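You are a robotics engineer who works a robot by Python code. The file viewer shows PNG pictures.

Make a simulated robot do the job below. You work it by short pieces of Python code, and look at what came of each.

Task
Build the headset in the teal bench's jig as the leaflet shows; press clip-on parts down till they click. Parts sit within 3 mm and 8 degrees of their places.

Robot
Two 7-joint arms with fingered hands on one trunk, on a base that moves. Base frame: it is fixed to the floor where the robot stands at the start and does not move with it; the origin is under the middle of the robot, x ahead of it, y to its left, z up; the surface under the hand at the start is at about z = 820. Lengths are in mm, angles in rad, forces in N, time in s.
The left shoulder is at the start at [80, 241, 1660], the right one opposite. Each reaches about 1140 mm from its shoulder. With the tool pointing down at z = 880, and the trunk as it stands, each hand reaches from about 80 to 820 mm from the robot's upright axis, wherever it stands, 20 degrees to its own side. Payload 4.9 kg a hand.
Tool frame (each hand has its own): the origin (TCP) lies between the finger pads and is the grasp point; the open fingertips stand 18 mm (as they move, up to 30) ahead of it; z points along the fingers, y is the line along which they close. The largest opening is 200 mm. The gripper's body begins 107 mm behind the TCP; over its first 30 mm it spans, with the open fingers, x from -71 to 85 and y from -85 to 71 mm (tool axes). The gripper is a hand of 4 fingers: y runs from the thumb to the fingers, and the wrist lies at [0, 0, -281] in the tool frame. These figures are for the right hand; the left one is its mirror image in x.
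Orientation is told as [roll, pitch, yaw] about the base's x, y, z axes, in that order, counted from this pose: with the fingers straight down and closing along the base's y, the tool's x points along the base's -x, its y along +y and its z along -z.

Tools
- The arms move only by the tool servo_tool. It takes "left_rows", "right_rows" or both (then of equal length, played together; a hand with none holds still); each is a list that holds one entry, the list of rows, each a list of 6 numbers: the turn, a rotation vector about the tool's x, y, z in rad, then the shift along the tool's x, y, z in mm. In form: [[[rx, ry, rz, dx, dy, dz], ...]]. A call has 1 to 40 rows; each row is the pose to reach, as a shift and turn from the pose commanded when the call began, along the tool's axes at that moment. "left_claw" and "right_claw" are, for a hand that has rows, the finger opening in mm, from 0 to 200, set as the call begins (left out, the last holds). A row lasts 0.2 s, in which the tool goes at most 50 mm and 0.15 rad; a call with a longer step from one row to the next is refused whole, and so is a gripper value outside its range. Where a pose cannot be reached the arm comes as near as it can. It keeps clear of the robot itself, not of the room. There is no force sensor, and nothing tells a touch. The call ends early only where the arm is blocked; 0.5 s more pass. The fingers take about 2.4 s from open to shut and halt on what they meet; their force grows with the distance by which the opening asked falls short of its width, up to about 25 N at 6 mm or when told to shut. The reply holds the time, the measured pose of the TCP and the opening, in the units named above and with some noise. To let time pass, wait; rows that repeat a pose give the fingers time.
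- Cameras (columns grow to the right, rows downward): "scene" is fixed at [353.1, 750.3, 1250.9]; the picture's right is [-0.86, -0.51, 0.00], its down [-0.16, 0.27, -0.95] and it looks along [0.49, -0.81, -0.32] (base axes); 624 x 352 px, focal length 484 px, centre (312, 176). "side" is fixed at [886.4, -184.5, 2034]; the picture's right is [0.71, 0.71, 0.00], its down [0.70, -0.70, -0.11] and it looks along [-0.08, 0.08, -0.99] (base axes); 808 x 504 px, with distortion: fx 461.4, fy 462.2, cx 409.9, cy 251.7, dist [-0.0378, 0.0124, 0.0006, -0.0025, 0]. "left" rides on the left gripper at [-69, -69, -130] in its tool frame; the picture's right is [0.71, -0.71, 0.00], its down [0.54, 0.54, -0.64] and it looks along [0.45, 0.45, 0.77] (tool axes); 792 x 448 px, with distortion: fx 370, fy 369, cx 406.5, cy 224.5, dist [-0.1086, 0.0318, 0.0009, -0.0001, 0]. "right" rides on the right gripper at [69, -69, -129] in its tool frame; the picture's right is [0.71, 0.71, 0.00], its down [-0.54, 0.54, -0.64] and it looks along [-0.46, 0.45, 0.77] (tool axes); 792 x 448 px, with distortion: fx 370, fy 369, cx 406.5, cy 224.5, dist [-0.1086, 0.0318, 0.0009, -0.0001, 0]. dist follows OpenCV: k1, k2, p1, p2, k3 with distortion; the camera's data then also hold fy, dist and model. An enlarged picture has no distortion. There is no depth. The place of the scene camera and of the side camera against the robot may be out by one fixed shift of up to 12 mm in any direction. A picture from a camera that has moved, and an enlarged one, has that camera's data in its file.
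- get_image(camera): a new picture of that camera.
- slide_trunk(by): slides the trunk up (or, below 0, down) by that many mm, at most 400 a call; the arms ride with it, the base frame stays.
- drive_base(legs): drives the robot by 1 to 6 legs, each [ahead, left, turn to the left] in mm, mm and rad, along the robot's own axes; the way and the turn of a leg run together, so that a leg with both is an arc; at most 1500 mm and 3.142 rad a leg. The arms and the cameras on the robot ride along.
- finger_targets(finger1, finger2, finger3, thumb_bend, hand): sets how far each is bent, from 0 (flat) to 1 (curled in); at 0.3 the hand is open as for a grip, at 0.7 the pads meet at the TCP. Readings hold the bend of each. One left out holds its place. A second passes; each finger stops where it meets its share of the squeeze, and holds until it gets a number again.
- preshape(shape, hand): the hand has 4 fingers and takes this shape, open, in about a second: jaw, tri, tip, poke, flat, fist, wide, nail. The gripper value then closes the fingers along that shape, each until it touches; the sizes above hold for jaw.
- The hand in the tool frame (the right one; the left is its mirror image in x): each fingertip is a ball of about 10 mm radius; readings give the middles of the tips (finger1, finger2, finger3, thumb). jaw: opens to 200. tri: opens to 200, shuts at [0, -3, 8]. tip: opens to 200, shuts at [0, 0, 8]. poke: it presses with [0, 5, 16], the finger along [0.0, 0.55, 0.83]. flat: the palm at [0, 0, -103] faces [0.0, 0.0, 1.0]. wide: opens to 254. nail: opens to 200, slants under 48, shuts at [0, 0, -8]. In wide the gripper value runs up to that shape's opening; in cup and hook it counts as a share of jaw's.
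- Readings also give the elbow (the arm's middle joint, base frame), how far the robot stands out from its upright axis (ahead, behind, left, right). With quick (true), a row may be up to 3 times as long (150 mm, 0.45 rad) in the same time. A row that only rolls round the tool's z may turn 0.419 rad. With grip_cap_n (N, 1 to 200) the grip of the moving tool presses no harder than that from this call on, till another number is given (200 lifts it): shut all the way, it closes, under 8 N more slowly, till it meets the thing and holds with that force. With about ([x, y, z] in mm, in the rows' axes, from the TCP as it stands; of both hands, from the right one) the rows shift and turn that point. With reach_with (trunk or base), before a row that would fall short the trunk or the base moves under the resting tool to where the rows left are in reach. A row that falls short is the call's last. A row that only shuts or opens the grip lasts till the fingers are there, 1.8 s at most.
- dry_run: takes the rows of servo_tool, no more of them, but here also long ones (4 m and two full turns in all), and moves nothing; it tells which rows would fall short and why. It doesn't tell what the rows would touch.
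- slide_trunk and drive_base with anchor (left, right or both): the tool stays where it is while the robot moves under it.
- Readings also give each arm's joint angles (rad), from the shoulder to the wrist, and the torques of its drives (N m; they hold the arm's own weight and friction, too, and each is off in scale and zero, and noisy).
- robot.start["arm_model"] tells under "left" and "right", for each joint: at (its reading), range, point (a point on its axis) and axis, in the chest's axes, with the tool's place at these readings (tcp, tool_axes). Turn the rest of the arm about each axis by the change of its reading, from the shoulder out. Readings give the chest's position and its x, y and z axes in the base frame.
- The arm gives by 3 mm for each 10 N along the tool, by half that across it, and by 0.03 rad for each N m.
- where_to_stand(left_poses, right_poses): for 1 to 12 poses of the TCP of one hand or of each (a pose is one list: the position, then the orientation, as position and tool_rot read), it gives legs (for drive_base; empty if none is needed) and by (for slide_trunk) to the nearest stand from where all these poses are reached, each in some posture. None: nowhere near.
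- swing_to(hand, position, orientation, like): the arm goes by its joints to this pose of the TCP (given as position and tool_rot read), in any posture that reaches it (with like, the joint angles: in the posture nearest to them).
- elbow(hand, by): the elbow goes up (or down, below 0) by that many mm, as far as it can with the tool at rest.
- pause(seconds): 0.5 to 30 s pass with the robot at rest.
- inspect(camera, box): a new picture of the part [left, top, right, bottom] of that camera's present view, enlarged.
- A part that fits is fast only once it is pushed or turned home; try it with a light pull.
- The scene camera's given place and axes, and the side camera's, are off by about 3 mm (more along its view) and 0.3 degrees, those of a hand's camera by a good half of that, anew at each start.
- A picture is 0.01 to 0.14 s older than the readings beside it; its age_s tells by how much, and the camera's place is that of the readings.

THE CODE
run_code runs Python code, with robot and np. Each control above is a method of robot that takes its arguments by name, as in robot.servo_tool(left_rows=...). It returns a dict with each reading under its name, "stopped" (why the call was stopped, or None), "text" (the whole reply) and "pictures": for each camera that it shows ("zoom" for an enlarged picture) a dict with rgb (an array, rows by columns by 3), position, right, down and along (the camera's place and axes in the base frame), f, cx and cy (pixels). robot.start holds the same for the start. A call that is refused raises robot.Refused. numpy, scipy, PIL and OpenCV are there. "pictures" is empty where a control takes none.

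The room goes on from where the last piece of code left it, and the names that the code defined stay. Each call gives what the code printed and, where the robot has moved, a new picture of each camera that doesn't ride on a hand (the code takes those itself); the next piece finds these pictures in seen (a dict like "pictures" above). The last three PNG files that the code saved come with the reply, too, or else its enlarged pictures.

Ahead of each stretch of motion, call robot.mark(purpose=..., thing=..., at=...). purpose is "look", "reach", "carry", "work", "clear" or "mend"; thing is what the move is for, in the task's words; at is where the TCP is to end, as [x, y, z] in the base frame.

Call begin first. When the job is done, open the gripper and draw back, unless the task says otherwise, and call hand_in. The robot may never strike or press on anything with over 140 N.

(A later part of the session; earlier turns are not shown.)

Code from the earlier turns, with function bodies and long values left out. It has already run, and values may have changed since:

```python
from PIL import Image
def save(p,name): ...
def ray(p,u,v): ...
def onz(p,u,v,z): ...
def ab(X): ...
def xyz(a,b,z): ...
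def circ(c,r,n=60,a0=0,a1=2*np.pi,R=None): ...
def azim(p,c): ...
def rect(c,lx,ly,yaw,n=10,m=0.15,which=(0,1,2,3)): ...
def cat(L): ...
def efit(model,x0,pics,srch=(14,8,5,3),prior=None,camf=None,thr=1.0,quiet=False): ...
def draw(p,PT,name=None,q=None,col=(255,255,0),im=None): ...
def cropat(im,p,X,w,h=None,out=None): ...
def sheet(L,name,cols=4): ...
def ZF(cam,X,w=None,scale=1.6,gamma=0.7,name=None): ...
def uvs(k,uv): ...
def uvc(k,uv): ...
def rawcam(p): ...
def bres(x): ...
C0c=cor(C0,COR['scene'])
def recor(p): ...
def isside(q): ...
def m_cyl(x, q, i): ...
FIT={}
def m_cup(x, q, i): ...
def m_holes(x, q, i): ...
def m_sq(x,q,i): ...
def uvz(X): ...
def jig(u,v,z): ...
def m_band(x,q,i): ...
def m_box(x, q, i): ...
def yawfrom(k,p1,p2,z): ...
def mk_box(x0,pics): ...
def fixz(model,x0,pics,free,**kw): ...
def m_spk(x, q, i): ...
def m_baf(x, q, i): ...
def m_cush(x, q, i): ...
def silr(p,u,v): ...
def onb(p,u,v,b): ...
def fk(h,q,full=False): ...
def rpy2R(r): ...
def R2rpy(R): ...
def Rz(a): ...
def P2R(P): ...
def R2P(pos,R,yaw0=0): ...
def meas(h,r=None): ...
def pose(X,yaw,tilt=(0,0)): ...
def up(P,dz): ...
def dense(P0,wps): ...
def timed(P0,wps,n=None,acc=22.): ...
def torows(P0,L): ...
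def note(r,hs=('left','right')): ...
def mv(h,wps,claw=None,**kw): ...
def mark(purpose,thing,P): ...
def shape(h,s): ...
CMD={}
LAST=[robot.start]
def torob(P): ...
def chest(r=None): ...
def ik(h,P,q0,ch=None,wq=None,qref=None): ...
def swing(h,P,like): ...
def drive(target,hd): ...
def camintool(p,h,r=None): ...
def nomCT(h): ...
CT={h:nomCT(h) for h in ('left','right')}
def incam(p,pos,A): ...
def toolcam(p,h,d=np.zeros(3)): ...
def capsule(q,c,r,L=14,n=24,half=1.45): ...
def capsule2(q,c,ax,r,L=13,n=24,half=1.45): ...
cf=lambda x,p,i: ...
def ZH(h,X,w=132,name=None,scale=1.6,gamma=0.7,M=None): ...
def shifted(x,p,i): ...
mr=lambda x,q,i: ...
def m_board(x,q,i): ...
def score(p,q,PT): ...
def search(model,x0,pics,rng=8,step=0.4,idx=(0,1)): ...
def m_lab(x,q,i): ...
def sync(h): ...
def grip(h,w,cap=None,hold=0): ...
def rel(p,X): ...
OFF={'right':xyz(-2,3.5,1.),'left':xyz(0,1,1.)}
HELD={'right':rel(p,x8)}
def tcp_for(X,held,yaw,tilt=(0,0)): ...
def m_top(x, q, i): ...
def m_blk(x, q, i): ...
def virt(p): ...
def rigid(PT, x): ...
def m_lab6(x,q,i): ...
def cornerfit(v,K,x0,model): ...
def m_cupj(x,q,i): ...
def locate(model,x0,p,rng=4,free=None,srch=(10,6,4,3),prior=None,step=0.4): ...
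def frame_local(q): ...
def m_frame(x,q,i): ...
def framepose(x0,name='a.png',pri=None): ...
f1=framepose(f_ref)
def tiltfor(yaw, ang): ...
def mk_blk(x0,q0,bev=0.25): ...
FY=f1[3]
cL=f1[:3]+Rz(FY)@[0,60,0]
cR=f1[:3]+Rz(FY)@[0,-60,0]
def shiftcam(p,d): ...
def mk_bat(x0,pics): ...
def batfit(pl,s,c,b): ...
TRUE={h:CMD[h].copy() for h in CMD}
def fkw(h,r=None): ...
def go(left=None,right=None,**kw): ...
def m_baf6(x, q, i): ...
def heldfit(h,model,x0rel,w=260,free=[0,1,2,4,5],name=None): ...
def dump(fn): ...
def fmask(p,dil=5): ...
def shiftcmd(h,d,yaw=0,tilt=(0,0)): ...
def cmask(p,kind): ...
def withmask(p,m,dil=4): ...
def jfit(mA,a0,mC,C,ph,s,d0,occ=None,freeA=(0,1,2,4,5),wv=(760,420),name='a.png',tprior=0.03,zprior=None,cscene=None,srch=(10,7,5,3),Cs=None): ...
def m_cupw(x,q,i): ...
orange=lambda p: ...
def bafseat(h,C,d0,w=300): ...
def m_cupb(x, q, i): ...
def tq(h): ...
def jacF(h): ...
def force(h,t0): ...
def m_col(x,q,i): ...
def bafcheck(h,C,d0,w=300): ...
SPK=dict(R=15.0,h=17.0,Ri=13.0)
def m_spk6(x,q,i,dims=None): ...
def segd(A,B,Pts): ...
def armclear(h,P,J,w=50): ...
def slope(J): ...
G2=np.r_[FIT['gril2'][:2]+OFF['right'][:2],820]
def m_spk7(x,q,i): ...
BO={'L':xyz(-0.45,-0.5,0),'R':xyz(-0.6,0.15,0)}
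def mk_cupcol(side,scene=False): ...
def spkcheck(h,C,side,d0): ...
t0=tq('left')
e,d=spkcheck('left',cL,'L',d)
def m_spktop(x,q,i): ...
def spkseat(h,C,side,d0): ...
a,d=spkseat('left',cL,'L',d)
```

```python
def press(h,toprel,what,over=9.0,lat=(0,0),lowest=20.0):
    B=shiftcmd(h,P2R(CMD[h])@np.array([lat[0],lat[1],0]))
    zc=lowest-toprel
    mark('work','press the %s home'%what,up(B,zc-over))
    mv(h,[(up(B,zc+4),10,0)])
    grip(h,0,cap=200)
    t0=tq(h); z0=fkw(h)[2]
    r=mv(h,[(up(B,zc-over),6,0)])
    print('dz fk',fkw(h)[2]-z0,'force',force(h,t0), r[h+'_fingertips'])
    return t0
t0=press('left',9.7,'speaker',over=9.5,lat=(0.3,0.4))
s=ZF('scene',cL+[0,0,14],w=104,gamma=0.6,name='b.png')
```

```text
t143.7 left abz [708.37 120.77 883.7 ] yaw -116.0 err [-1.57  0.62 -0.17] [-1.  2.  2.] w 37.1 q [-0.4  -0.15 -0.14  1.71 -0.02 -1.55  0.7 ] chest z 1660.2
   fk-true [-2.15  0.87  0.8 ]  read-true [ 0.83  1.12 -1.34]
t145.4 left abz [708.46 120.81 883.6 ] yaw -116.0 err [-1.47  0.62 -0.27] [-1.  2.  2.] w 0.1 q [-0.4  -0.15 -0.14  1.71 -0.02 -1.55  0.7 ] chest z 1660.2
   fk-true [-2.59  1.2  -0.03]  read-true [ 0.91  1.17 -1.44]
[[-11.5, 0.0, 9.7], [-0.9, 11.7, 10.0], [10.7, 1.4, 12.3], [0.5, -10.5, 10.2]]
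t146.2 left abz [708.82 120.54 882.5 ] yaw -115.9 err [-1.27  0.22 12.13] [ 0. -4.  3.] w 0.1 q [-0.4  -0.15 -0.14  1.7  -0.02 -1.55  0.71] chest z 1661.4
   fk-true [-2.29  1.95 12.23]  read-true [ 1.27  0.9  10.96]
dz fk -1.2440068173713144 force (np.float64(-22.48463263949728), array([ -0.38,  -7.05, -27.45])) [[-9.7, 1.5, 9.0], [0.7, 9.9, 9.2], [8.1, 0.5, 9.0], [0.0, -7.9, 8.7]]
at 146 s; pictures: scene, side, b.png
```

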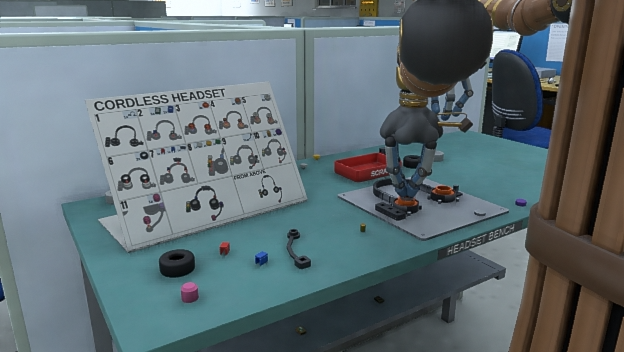

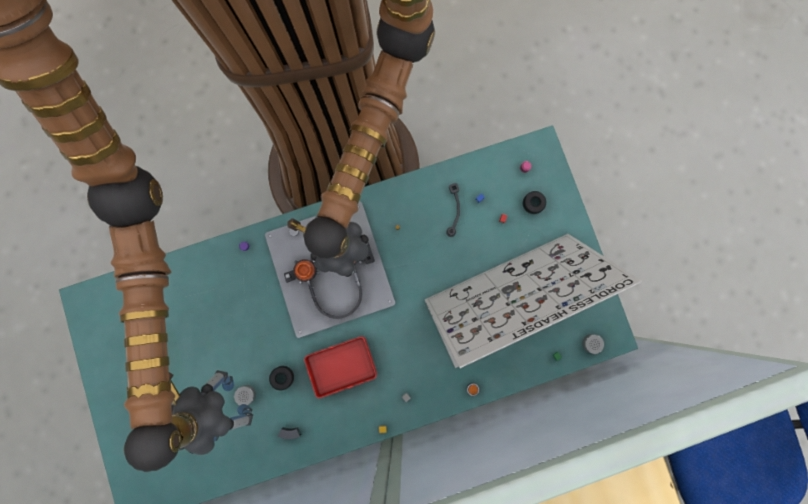

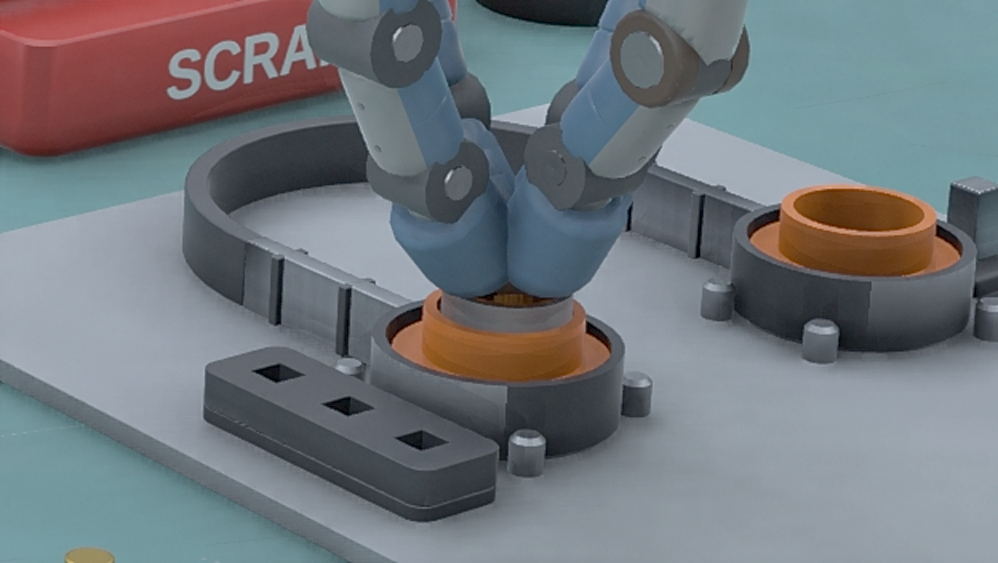

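```python
def pathclear(h,wps,dz=0,P0=None,q0=None,verbose=False):
    P0=CMD[h] if P0 is None else P0
    L=timed(P0,wps); c,CA_=chest(); q=np.array(LAST[0][h+'_joint angles']) if q0 is None else q0
    worst={}
    for P in L:
        q,e,J=ik(h,P,q,ch=(c+[0,0,dz],CA_))
        cl=armclear(h,P,J); cl['-err']=-round(float(e),1)
        if verbose: print(ab(P[:3]).round(),q,cl)
        for k,v in cl.items(): worst[k]=min(worst.get(k,1e9),v)
    print(len(L),'rows',worst,'q',q); return q
S2=np.r_[FIT['spk2'][:2]+OFF['left'][:2],820]; print(ab(S2))
y71=np.radians(-71.3)
P1=up(CMD['left'],30)
HL=pose(S2+[0,0,25+25+95],y71)
LW=[(pose(xyz(760,120,935),np.radians(-110)),40,40),(pose(xyz(1120,135,965),y71),47,90),(HL,35,0)]
q=pathclear('left',LW,P0=P1,verbose=True)
go(left=[(P1,20,0)]+LW,dry=True)
for dz in (0,-30,-60,-95):
    P=up(HL,dz); q,e,J=ik('left',P,q,ch=(chest()[0]+[0,0,dz],chest()[1])); print(dz,e,q,armclear('left',P,J))
P=up(HL,-120); q,e,J=ik('left',P,q,ch=(chest()[0]+[0,0,-95],chest()[1])); print(e,q,armclear('left',P,J))
```

```text
[1134.74  313.58  820.  ]
[722. 121. 909.] [-0.39 -0.12 -0.13  1.73 -0.01 -1.61  0.71] {'fore': 319, 'wrist': 310, 'neck': 257, 'hand': 154, 'cam': 350, 'wall_hand': 425, 'wall_cam': 542, '-err': -0.0}
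[753. 120. 927.] [-0.37 -0.07 -0.11  1.72 -0.01 -1.66  0.74] {'fore': 303, 'wrist': 294, 'neck': 242, 'hand': 140, 'cam': 336, 'wall_hand': 394, 'wall_cam': 507, '-err': -0.0}
[796. 121. 938.] [-0.35  0.01 -0.09  1.67  0.   -1.68  0.77] {'fore': 275, 'wrist': 266, 'neck': 215, 'hand': 117, 'cam': 311, 'wall_hand': 351, 'wall_cam': 458, '-err': -0.0}
[842. 123. 942.] [-0.32  0.1  -0.06  1.58  0.01 -1.67  0.81] {'fore': 242, 'wrist': 233, 'neck': 184, 'hand': 92, 'cam': 282, 'wall_hand': 305, 'wall_cam': 404, '-err': -0.0}
[888. 125. 946.] [-0.3   0.19 -0.04  1.47  0.01 -1.66  0.85] {'fore': 214, 'wrist': 205, 'neck': 156, 'hand': 72, 'cam': 258, 'wall_hand': 259, 'wall_cam': 350, '-err': -0.0}
[935. 127. 950.] [-0.28  0.28 -0.01  1.35  0.   -1.64  0.89] {'fore': 192, 'wrist': 183, 'neck': 132, 'hand': 60, 'cam': 238, 'wall_hand': 212, 'wall_cam': 296, '-err': -0.0}
[981. 129. 953.] [-0.26  0.39  0.01  1.21 -0.   -1.6   0.94] {'fore': 177, 'wrist': 169, 'neck': 114, 'hand': 57, 'cam': 225, 'wall_hand': 166, 'wall_cam': 241, '-err': -0.0}
[1028.  131.  957.] [-0.24  0.5   0.03  1.04 -0.01 -1.54  0.99] {'fore': 168, 'wrist': 164, 'neck': 106, 'hand': 59, 'cam': 219, 'wall_hand': 119, 'wall_cam': 187, '-err': -0.0}
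[1072.  139.  961.] [-0.21  0.62  0.05  0.85 -0.03 -1.47  1.03] {'fore': 162, 'wrist': 166, 'neck': 105, 'hand': 58, 'cam': 215, 'wall_hand': 75, 'wall_cam': 135, '-err': -0.0}
[1105.  163.  964.] [-0.16  0.72  0.06  0.69 -0.04 -1.41  1.04] {'fore': 155, 'wrist': 163, 'neck': 98, 'hand': 51, 'cam': 201, 'wall_hand': 42, 'wall_cam': 95, '-err': -0.0}
[1122.  197.  965.] [-0.11  0.75  0.06  0.63 -0.04 -1.38  1.02] {'fore': 146, 'wrist': 154, 'neck': 84, 'hand': 36, 'cam': 178, 'wall_hand': 25, 'wall_cam': 75, '-err': -0.0}
[1128.  232.  965.] [-0.07  0.74  0.07  0.65 -0.05 -1.39  0.97] {'fore': 137, 'wrist': 145, 'neck': 70, 'hand': 21, 'cam': 151, 'wall_hand': 19, 'wall_cam': 69, '-err': -0.0}
[1131.  266.  965.] [-0.02  0.72  0.07  0.68 -0.05 -1.41  0.92] {'fore': 133, 'wrist': 141, 'neck': 63, 'hand': 14, 'cam': 125, 'wall_hand': 16, 'wall_cam': 66, '-err': -0.0}
[1134.  299.  965.] [ 0.02  0.71  0.07  0.7  -0.05 -1.41  0.88] {'fore': 134, 'wrist': 143, 'neck': 66, 'hand': 17, 'cam': 105, 'wall_hand': 13, 'wall_cam': 64, '-err': -0.0}
[1135.  314.  965.] [ 0.04  0.71  0.07  0.7  -0.05 -1.41  0.86] {'fore': 134, 'wrist': 144, 'neck': 69, 'hand': 20, 'cam': 98, 'wall_hand': 12, 'wall_cam': 62, '-err': -0.0}
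15 rows {'fore': 133, 'wrist': 141, 'neck': 63, 'hand': 14, 'cam': 98, 'wall_hand': 12, 'wall_cam': 62, '-err': -0.0} q [ 0.04  0.71  0.07  0.7  -0.05 -1.41  0.86]
17 rows; every row is in reach
left fingertips at the last pose, as now bent (base frame): [[1159.0, -232.0, 957.0], [1164.0, -220.0, 957.0], [1153.0, -214.0, 957.0], [1147.0, -226.0, 957.0]]
0 4.080039777958304e-10 [ 0.04  0.71  0.07  0.7  -0.05 -1.41  0.86] {'fore': 134, 'wrist': 144, 'neck': 69, 'hand': 20, 'cam': 98, 'wall_hand': 12, 'wall_cam': 62}
-30 3.269080415083139e-13 [ 0.04  0.71  0.07  0.7  -0.05 -1.41  0.86] {'fore': 104, 'wrist': 121, 'neck': 63, 'hand': 25, 'cam': 102, 'wall_hand': 12, 'wall_cam': 62}
-60 3.269080415083139e-13 [ 0.04  0.71  0.07  0.7  -0.05 -1.41  0.86] {'fore': 75, 'wrist': 100, 'neck': 63, 'hand': 37, 'cam': 112, 'wall_hand': 12, 'wall_cam': 62}
-95 3.269080415083139e-13 [ 0.04  0.71  0.07  0.7  -0.05 -1.41  0.86] {'fore': 40, 'wrist': 80, 'neck': 63, 'hand': 54, 'cam': 126, 'wall_hand': 12, 'wall_cam': 62}
0.0007748189043902704 [ 0.05  0.75  0.07  0.56 -0.05 -1.32  0.86] {'fore': 25, 'wrist': 71, 'neck': 63, 'hand': 66, 'cam': 137, 'wall_hand': 12, 'wall_cam': 62}
at 146 s; pictures: scene, side
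```

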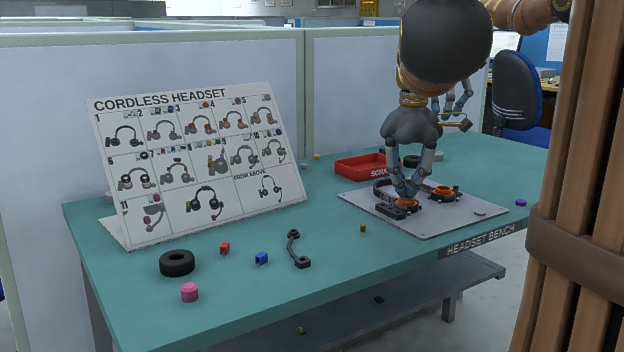

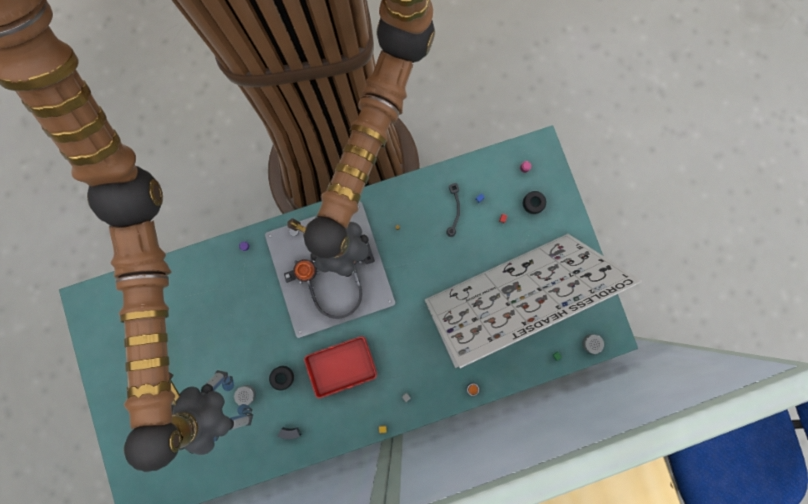

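```python
mark('clear','speaker',P1)
r=mv('left',[(P1,22,0)])
MID=pose(xyz(1100,160,972),y71)
mark('reach','far speaker',up(MID,-95))
r=mv('left',[(pose(xyz(760,120,935),np.radians(-110)),40,40),(pose(xyz(1010,128,965),np.radians(-80)),47,60),(MID,40,0)],claw=46)
def trunk(by,anchor=None):
    kw={} if anchor is None else dict(anchor=anchor)
    z0=LAST[0]['chest position'][2]
    r=robot.slide_trunk(by=by,**kw)
    for h in ('left','right'):
        if anchor not in (h,'both'): CMD[h][2]+=by; TRUE[h][2]+=by
    note(r); print(r['trunk travel left (down, up)']); return r
r=trunk(-95)
pl=robot.get_image(camera='left')['pictures']['left']; save(pl,'a.png') if False else Image.fromarray(pl['rgb']).resize((1584,896),Image.BICUBIC).save('a.png')
s=ZF('scene',cL+[0,0,14],w=104,gamma=0.6,name='b.png')
```

```text
t147.3 left abz [709.54 122.02 901.5 ] yaw -116.1 err [0.03 1.22 1.13] [-0. -1. -1.] w 0.1 q [-0.4  -0.16 -0.14  1.76 -0.02 -1.59  0.7 ] chest z 1661.1
   fk-true [-2.82  3.84  1.55]  read-true [ 1.99  2.37 -0.04]
t150.0 left abz [1097.63  156.51  968.6 ] yaw -71.5 err [-3.67 -2.08 -3.4 ] [ 3.  5. -4.] w 45.2 q [-0.18  0.65  0.06  0.84 -0.03 -1.49  1.08] chest z 1660.2
   fk-true [-3.94  0.55 -1.28]  read-true [ 0.14 -2.23 -4.56]
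t151.7 left abz [1096.29  156.96  874.8 ] yaw -71.6 err [-4.67 -1.08 -2.2 ] [ 1.  3. -6.] w 45.2 q [-0.19  0.65  0.09  0.84 -0.05 -1.49  1.07] chest z 1565.5
t151.7 right abz [ 963.26 -241.22  876.5 ] yaw -56.3 err [-2.35 -0.03  0.5 ] [-0. -1.  0.] w 65.6 q [ 0.19  0.42 -0.18  1.22  0.07 -1.63 -1.22] chest z 1565.5
[-583.0, 257.0]
at 152 s; pictures: scene, side, a.png, b.png
```

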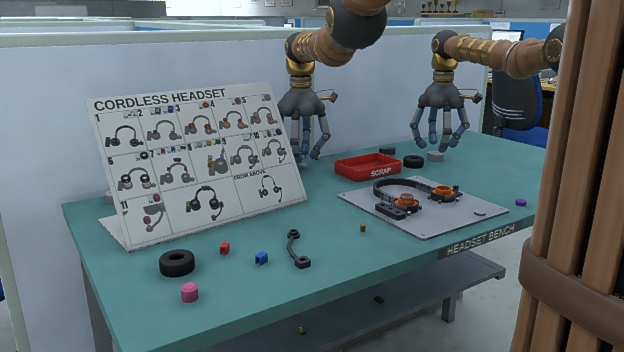

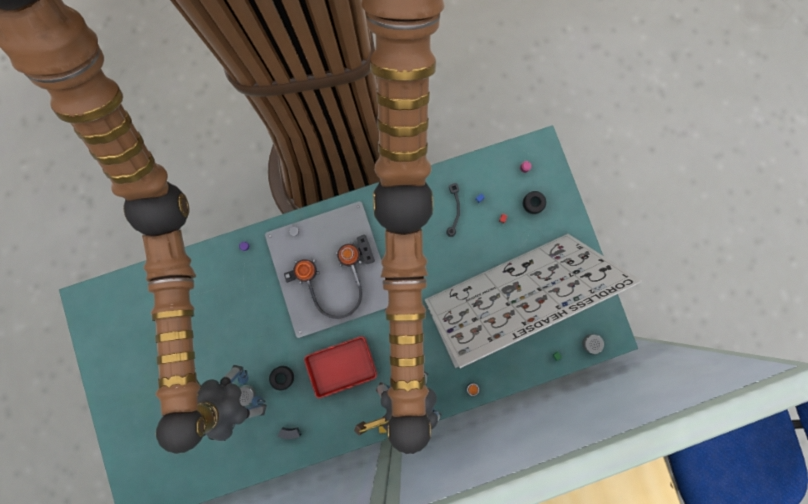

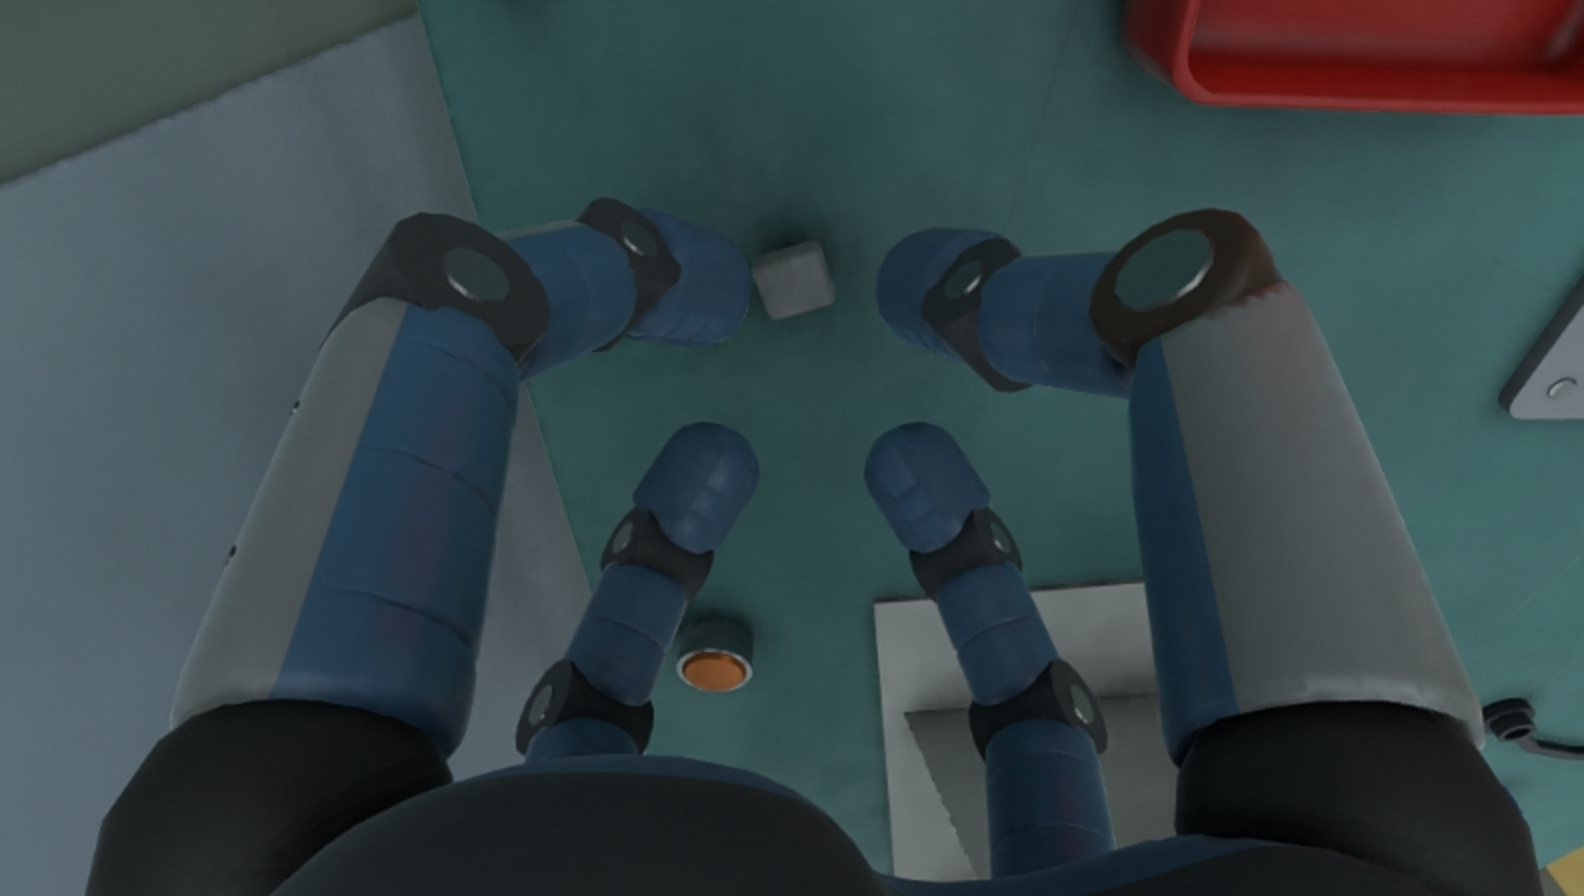

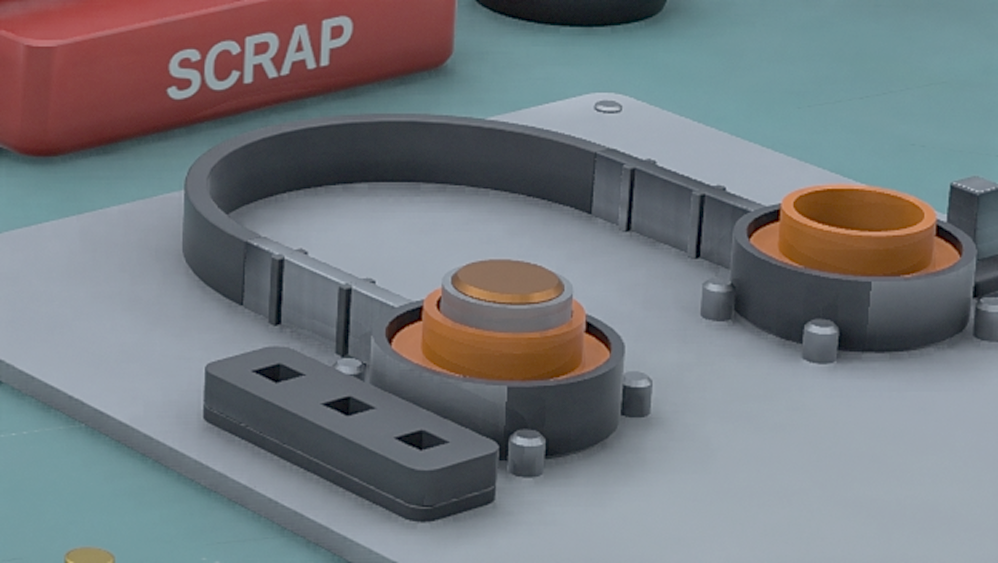

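```python
def jigstate():
    global f1,cL,cR,FY
    ps=[ZF('side',jig(0,0,845),w=135,gamma=0.6),ZF('scene',jig(0,0,845),w=104,gamma=0.6)]
    return ps
ps=jigstate()
def m_frame2(x,q,i):
    L=[]
    a=azim(q,x[:3])-x[3]
    for s_ in (1,-1):
        L+=[circ((0,s_*60,0),28.92,50) if isside(q) else circ((0,s_*60,0),28.92,40,a-1.9,a+1.9)]
    L+=[circ((85,0,0),r_,50,-1.45,1.45) for r_ in (62.5,57.5)]+[rect((24*k,106,-6),9.05,9.05,0,6) for k in (-1,0,1)]
    return rigid(cat(L),x)
f2=fixz(m_frame2,f1,ps,(0,1,2,3),srch=(10,7,5,3)); print('frame shift',ab(f2[:3]-f1[:3]),np.degrees(f2[3]-f1[3]))
def fpt(f,u,v,dz=0): return f[:3]+Rz(f[3])@np.array([u,v,dz])
xb=fixz(m_col,np.r_[cR[:2],838.5,0,0,0],ps,(0,1,2,4,5)); print('baf2-cup',ab(xb[:3]-fpt(f2,0,-60)),np.degrees(xb[4:]))
xk=fixz(m_spktop,np.r_[cL[:2],841.5,0,0,0],ps,(0,1,2,4,5)); print('spk1-cup',ab(xk[:3]-fpt(f2,0,60)),np.degrees(xk[4:]))
sheet([cropat(draw(q,cat([m_frame2(f2,q,0),m_col(xb,q,0),m_spktop(xk,q,0)])),q,jig(0,0,845),1000,560,1000) for q in ps],'a.png',1)
p=ZH('left',S2+[0,0,10],w=70,gamma=0.6)
xs2=locate(m_spk7,np.r_[S2,0,0,0],p,rng=8,free=[0,1]); print('spk2',ab(xs2[:3]))
i1=cropat(draw(p,m_spk7(xs2,p,0)),p,xs2[:3]+[0,0,8],700,700,600)
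GB=np.r_[FIT['grey'][:2]+OFF['left'][:2],828]
pg=ZH('left',GB,w=132,gamma=0.55); i2=cropat(pg['rgb'],pg,GB,700,700,600)
pr=ZH('right',G2+[0,0,12],w=230,gamma=0.7,name='c.png')
sheet([i1,i2],'b.png',2)
```

```text
fit n=440 med=0.48 px inl=0.82
frame shift [-0.47 -0.2  -0.11] 0.27826631165373306
  fit n=199 med=0.16 px inl=0.99
baf2-cup [-0.44  0.09 -5.32] [0.12 0.24]
  fit n=235 med=0.32 px inl=0.95
spk1-cup [-1.69 -0.25 -1.86] [0.61 0.19]
  fit n=132 med=0.77 px inl=0.84
spk2 [1136.57  314.76  820.  ]
at 152 s; pictures: a.png, c.png, b.png
```

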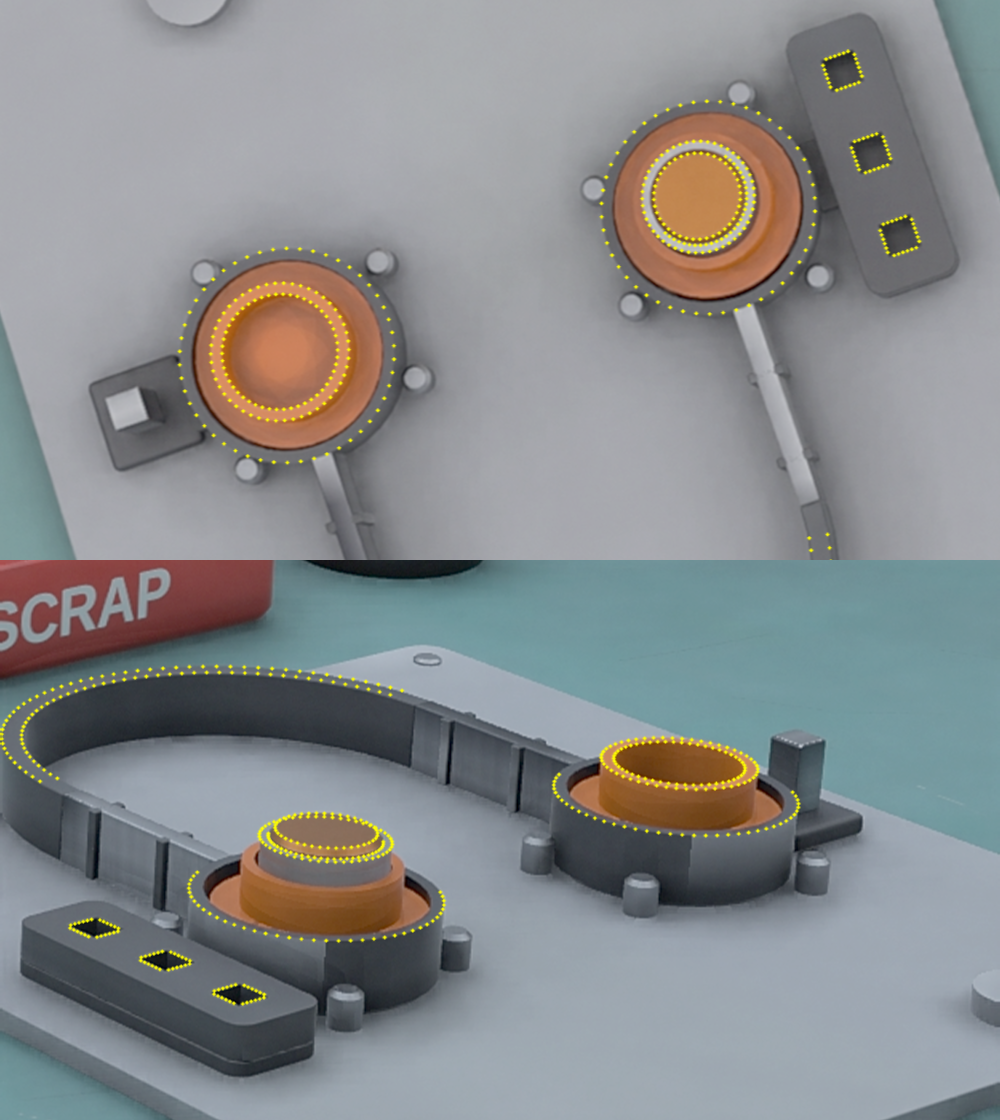

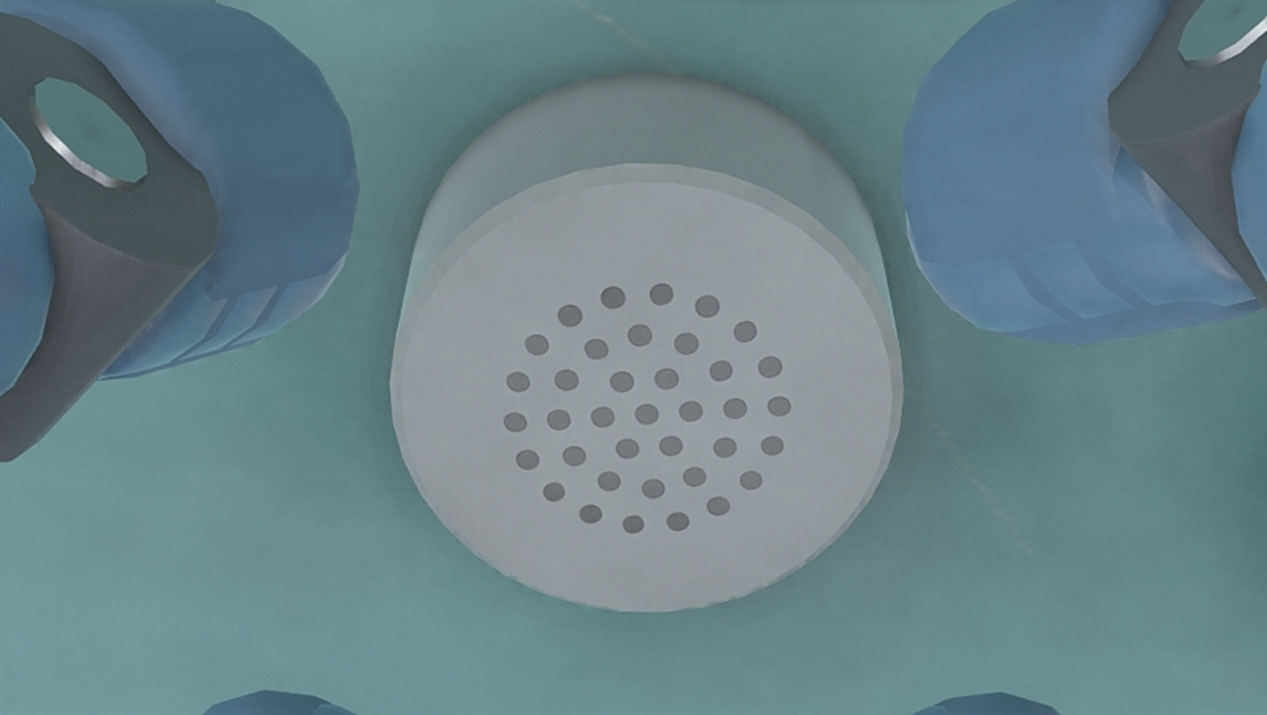

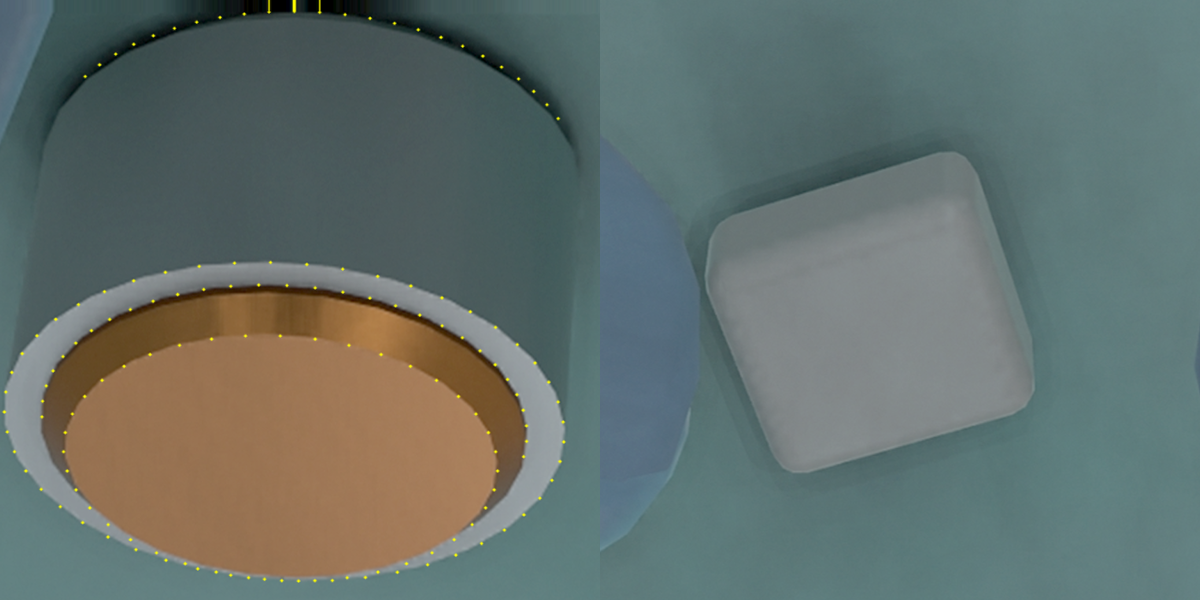

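```python
f1=f2.copy(); FY=f1[3]; cL=fpt(f1,0,60); cR=fpt(f1,0,-60); cL[2]=cR[2]=844.07
BO['R']=xyz(-0.4,0.1,0); BO['L']=xyz(-0.8,-0.3,0)
GRL=dict(R=24.3,h=22.0,Rt=23.2,hc=20.8)
def m_gril(x,q,i,dims=None):
    R_,h_,Rt,hc=(GRL['R'],GRL['h'],GRL['Rt'],GRL['hc']) if dims is None else dims
    a=azim(q,x[:3])
    return rigid(cat([circ((0,0,h_),Rt,60),circ((0,0,hc),R_,40,a-1.6,a+1.6),circ((0,0,0),R_,24,a-1.1,a+1.1)]),np.r_[x[:3],0,x[4],x[5]])
fmask(pr)
xg=locate(m_gril,np.r_[G2,0,0,0],pr,rng=5,free=[0,1,2]); print(xg,rel(pr,xg[:3]))
y=efit(lambda y,q,i:m_gril(np.r_[y[:3],0,0,0],q,i,[24.3,*y[3:6]]),np.r_[xg[:3],22,23.2,20.8],[pr]); print(y,rel(pr,y[:3]))
_=draw(pr,m_gril(np.r_[y[:3],0,0,0],pr,0,[24.3,*y[3:6]]),name='a.png')
# wall: panel/post boundary in left picture vs side picture
P=meas('left'); pl2=incam(pl,P[:3]+P2R(P)@CT['left'][0],P2R(P)@CT['left'][1]) if False else pl
print({k:(v if np.size(v)<8 else '..') for k,v in pl.items() if k!='rgb'})
for uv in [(419/2,5/2),(478/2,210/2),(588/2,590/2)]:
    print('table edge',ab(onz(pl,*uv,820)))
sd=seen['side']
for uv in [(416/2,15/2),(200/2,103/2),(0,184/2)]:
    o,d_=ray(pl,*uv)
    for A_ in (1200,1222,1240):
        t=(A_-ab(o)[0])/ab(d_)[0]; print(A_,ab(o+t*d_).round(1),end='; ')
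    print()
```

```text
fit n=123 med=0.65 px inl=0.85
[ 757.73 -642.23  821.03    0.      0.      0.  ] [ 0.35  1.98 55.47]
  fit n=121 med=0.43 px inl=0.81
[ 757.63 -642.22  821.55   21.58   23.12   20.3 ] [ 0.41  1.91 54.95]
{'position': array([1009.3, -433.7, 1005.3]), 'right': array([-0.89,  0.45,  0.  ]), 'down': array([0.34, 0.68, 0.64]), 'along': array([ 0.29,  0.58, -0.77]), 'f': 370.0, 'cx': 406.5, 'cy': 224.5, 'fy': 369.0, 'dist': array([-0.11,  0.03,  0.  , -0.  ,  0.  ]), 'model': 'radial', 'age_s': 0.036}
table edge [1185.74   82.26  820.  ]
table edge [1185.02  131.51  820.  ]
table edge [1186.36  286.82  820.  ]
1200 [1200.    87.9  793.4]; 1222 [1222.    94.   748.2]; 1240 [1240.    99.   711.2]; 
1200 [1200.    87.5  879.5]; 1222 [1222.    93.5  852.7]; 1240 [1240.    98.5  830.7]; 
1200 [1200.    87.5  918. ]; 1222 [1222.    93.5  899.3]; 1240 [1240.    98.5  884.1];
at 152 s; pictures: a.png
```

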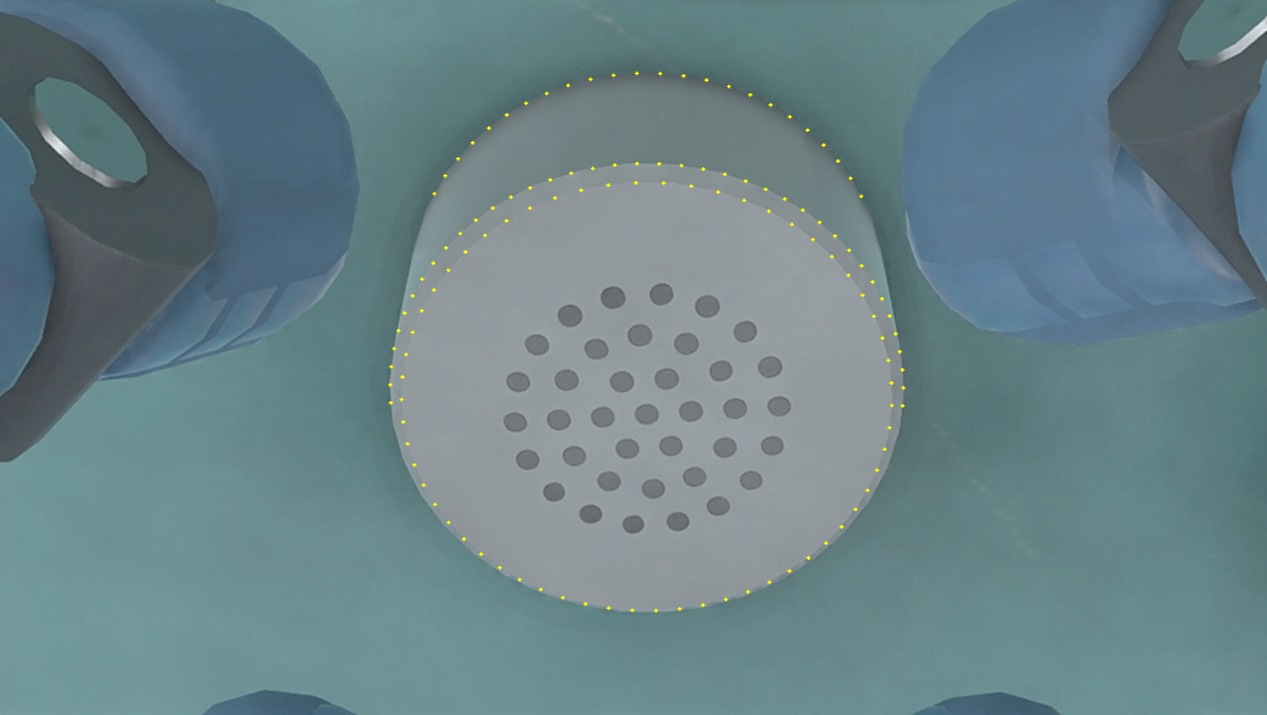

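```python
GRL.update(h=21.6,Rt=23.12,hc=20.3)
xg=fixz(m_gril,np.r_[y[:3],0,0,0],[pr],(0,1,2)); print(rel(pr,xg[:3]))
im=C0c['rgb']; print(im.shape)
row=im[70:100,285:320].astype(float).mean(0); print(np.c_[np.arange(285,320),row].round().astype(int).tolist())
Image.fromarray(im[20:170,250:370]).resize((840,1050),Image.BICUBIC).save('a.png')
```

```text
fit n=122 med=0.35 px inl=0.87
[ 0.38  1.94 55.09]
(352, 624, 3)
[[285, 51, 70, 87], [286, 50, 69, 85], [287, 49, 67, 83], [288, 48, 65, 81], [289, 47, 63, 78], [290, 46, 61, 75], [291, 47, 61, 74], [292, 48, 62, 74], [293, 56, 69, 80], [294, 60, 72, 82], [295, 58, 69, 78], [296, 54, 66, 74], [297, 59, 73, 81], [298, 75, 90, 99], [299, 79, 95, 105], [300, 84, 102, 113], [301, 77, 97, 110], [302, 70, 92, 109], [303, 66, 89, 110], [304, 62, 86, 109], [305, 59, 85, 109], [306, 61, 86, 111], [307, 64, 89, 112], [308, 70, 94, 115], [309, 81, 102, 120], [310, 93, 110, 125], [311, 95, 109, 120], [312, 99, 110, 117], [313, 104, 113, 117], [314, 106, 114, 117], [315, 104, 111, 114], [316, 100, 107, 109], [317, 101, 108, 112], [318, 105, 113, 118], [319, 106, 115, 122]]
at 152 s; pictures: a.png
```

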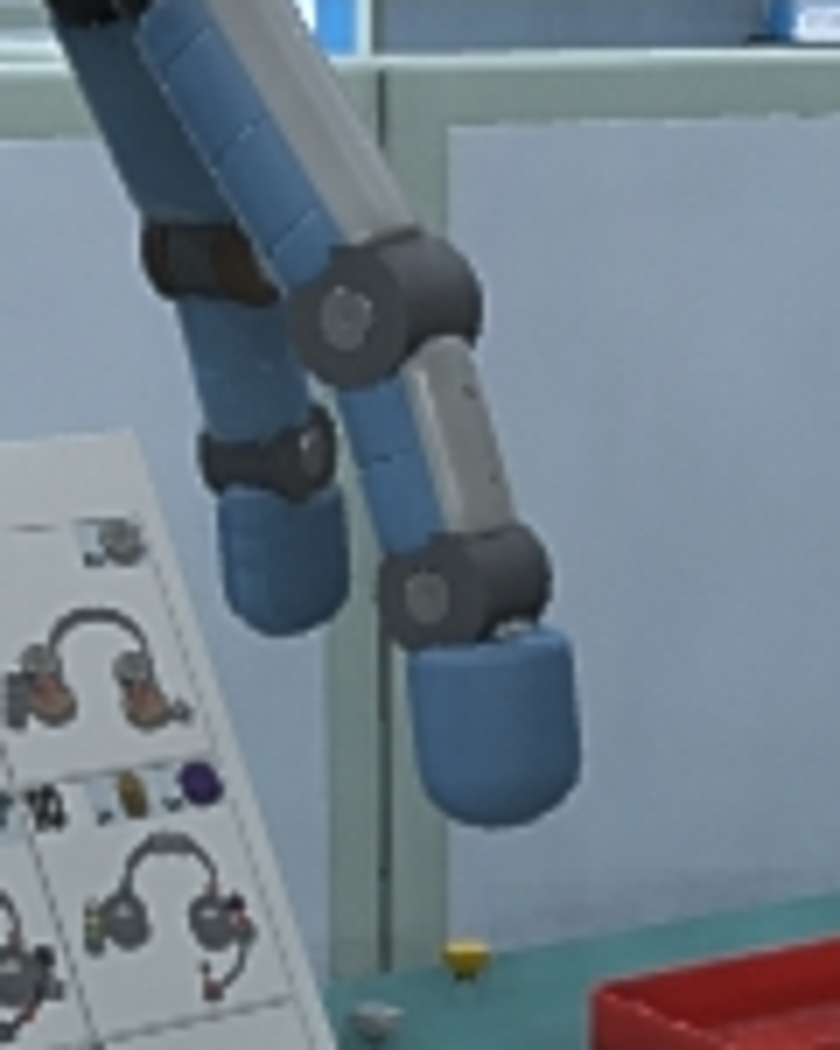

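```python
o,d_=ray(C0c,250+330/7,20+800/7)
for A_ in (1200,1210,1222,1240):
    t=(A_-ab(o)[0])/ab(d_)[0]; print(A_,ab(o+t*d_).round(1),'hand b',87.5+0.275*(A_-1200)-4.7)
```

```text
1200 [1200.   102.1  894.6] hand b 82.8
1210 [1210.    96.2  891.7] hand b 85.55
1222 [1222.    89.   888.3] hand b 88.85
1240 [1240.    78.2  883.2] hand b 93.8
at 152 s; pictures: none, as the robot has not moved
```

```python
sync('left')
HL=pose(np.r_[xs2[:2],820+25+22]+xyz(-2,0,0),CMD['left'][5])
TR=shiftcmd('right',xg[:3]+[0,0,27.8]-pr['M'][:3])
mark('reach','far speaker and grille',HL)
r=go(left=[(HL,30,0)],right=[(TR,10,0)])
p=fmask(ZH('left',xs2[:3]+[0,0,10],w=220,gamma=0.6))
xs=locate(m_spk7,xs2,p,rng=5,free=[0,1,2]); print(xs,rel(p,xs[:3])); _=draw(p,m_spk7(xs,p,0),name='a.png')
pr=fmask(ZH('right',xg[:3]+[0,0,12],w=280,gamma=0.7))
xg=locate(m_gril,xg,pr,rng=3,free=[0,1,2]); print(xg,rel(pr,xg[:3])); _=draw(pr,m_gril(xg,pr,0),name='b.png')
```

```text
t153.5 left abz [1135.92  318.3   865.9 ] yaw -71.6 err [ 2.77  2.57 -1.1 ] [1. 4. 0.] w 45.2 q [ 0.03  0.68  0.11  0.77 -0.07 -1.45  0.83] chest z 1564.9
t153.5 right abz [ 964.93 -238.94  847.6 ] yaw -56.3 err [-1.33 -0.11 -1.11] [-0. -1.  0.] w 65.6 q [ 0.18  0.43 -0.18  1.15  0.08 -1.56 -1.22] chest z 1564.9
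   fk-true [-4.48  2.81 -1.74]  read-true [ 0.14  1.76 -4.46]
   fk-true [-3.76  3.72  4.26]  read-true [0.91 2.29 0.99]
  fit n=143 med=0.45 px inl=0.88
[1158.56 -221.38  819.53    0.      0.      0.  ] [-2.34 -1.24 46.37]
  fit n=122 med=0.33 px inl=0.96
[ 758.47 -643.47  820.52    0.      0.      0.  ] [-0.81 -0.87 27.08]
at 153 s; pictures: scene, side, a.png, b.png
```

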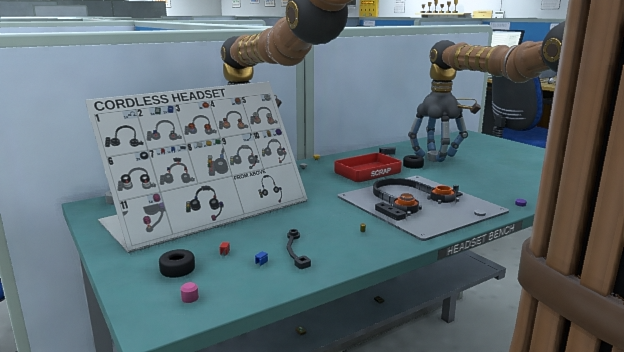

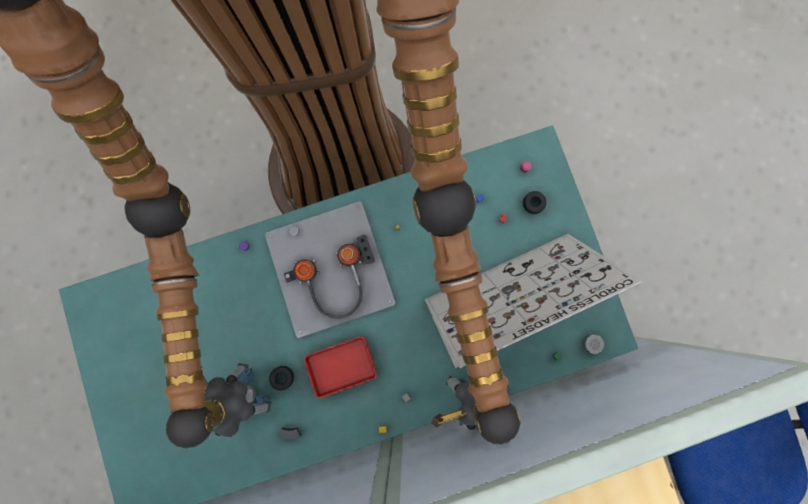

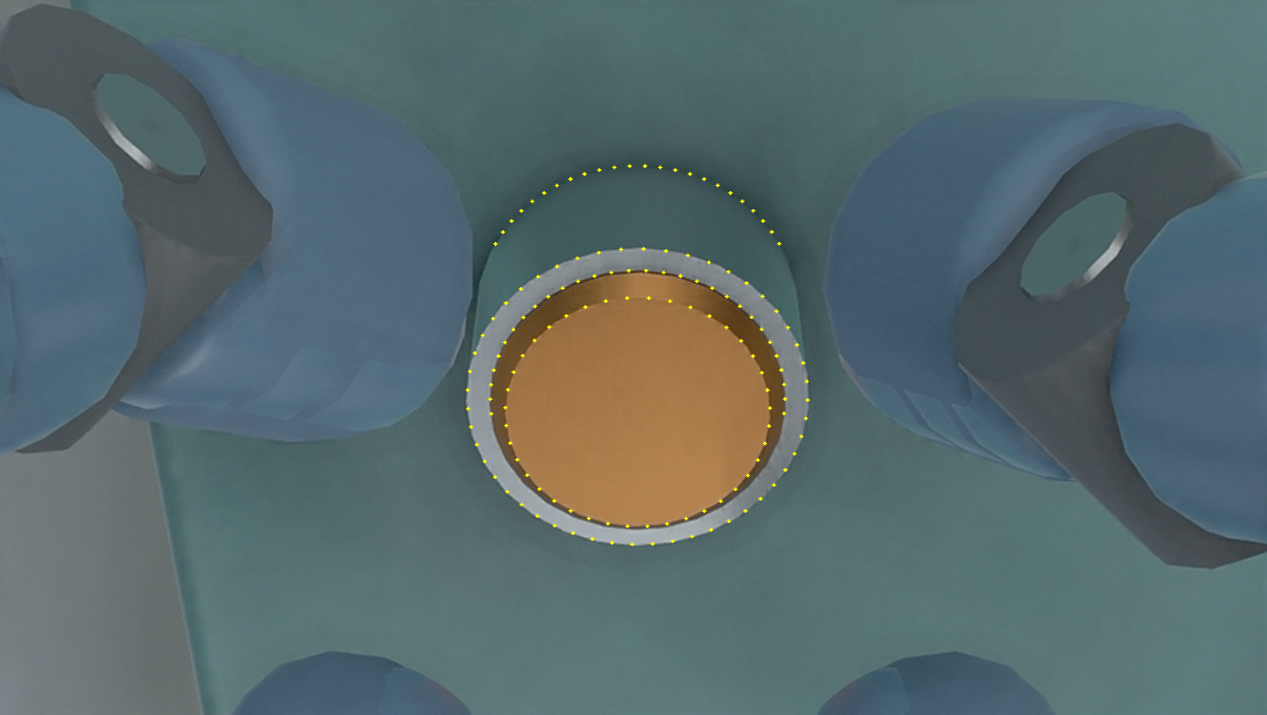

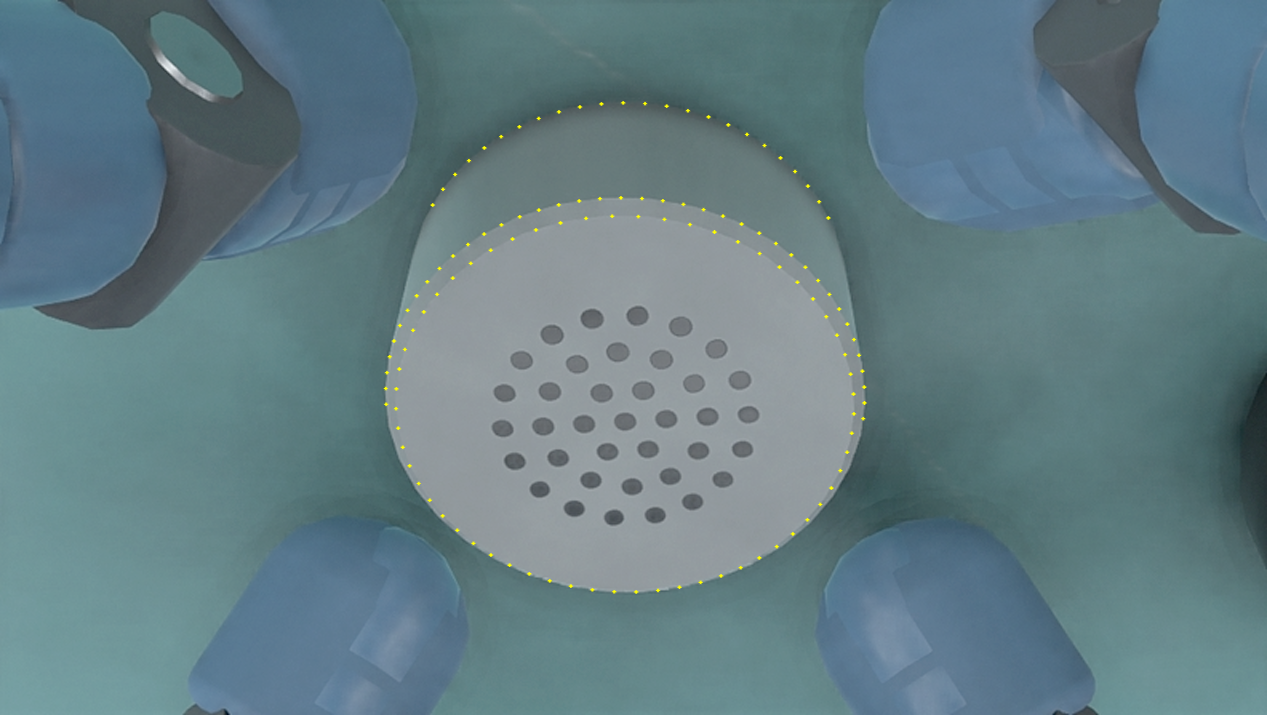

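```python
TLf=shiftcmd('left',xs[:3]+[0,0,25.3]-p['M'][:3])
r=go(left=[(TLf,9,0)],right=[(CMD['right'].copy(),10,0)],rc=0,grip_cap_n=8)
p=fmask(ZH('left',xs[:3]+[0,0,10],w=240,gamma=0.6))
xs=locate(m_spk7,xs,p,rng=3,free=[0,1,2]); rl=rel(p,xs[:3]); print(rl)
if abs(rl[2]-25)<1.3 and np.hypot(*rl[:2])<3:
    r=grip('left',0,cap=8,hold=1)
    p=fmask(ZH('left',xs[:3]+[0,0,10],w=240,gamma=0.6))
    xs=locate(m_spk7,xs,p,rng=3,free=[0,1,2,4,5]); print(xs,rel(p,xs[:3]))
_=draw(p,m_spk7(xs,p,0),name='a.png')
pr=fmask(ZH('right',xg[:3]+[0,0,12],w=280,gamma=0.7))
xg=locate(m_gril,xg,pr,rng=3,free=[0,1,2,4,5]); print(xg,rel(pr,xg[:3]),LAST[0]['right_fingertips'],LAST[0]['right_width']); _=draw(pr,m_gril(xg,pr,0),name='b.png')
```

```text
t155.3 left abz [1136.07  311.68  845.  ] yaw -71.6 err [ 0.61 -0.85 -0.93] [1. 3. 0.] w 45.2 q [ 0.03  0.7   0.11  0.68 -0.07 -1.38  0.84] chest z 1564.9
t155.3 right abz [ 964.88 -239.08  847.6 ] yaw -56.3 err [-1.43 -0.21 -1.11] [-0. -1.  0.] w 44.9 q [ 0.18  0.43 -0.18  1.15  0.08 -1.56 -1.22] chest z 1564.9
   fk-true [-5.91  0.06 -1.15]  read-true [-0.28 -2.26 -4.3 ]
   fk-true [-3.66  3.67  4.23]  read-true [0.86 2.15 0.99]
  fit n=143 med=0.42 px inl=0.85
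[ 1.25  3.18 25.73]
  fit n=81 med=0.28 px inl=1.00
[ 755.87 -641.28  821.3     0.      0.01   -0.  ] [ 2.47 -1.68 26.29] [[31.8, 0.2, 7.4], [-0.4, 31.0, 8.0], [-30.5, 0.4, 7.6], [-0.1, -32.6, 7.9]] 44.9
at 155 s; pictures: scene, side, a.png, b.png
```

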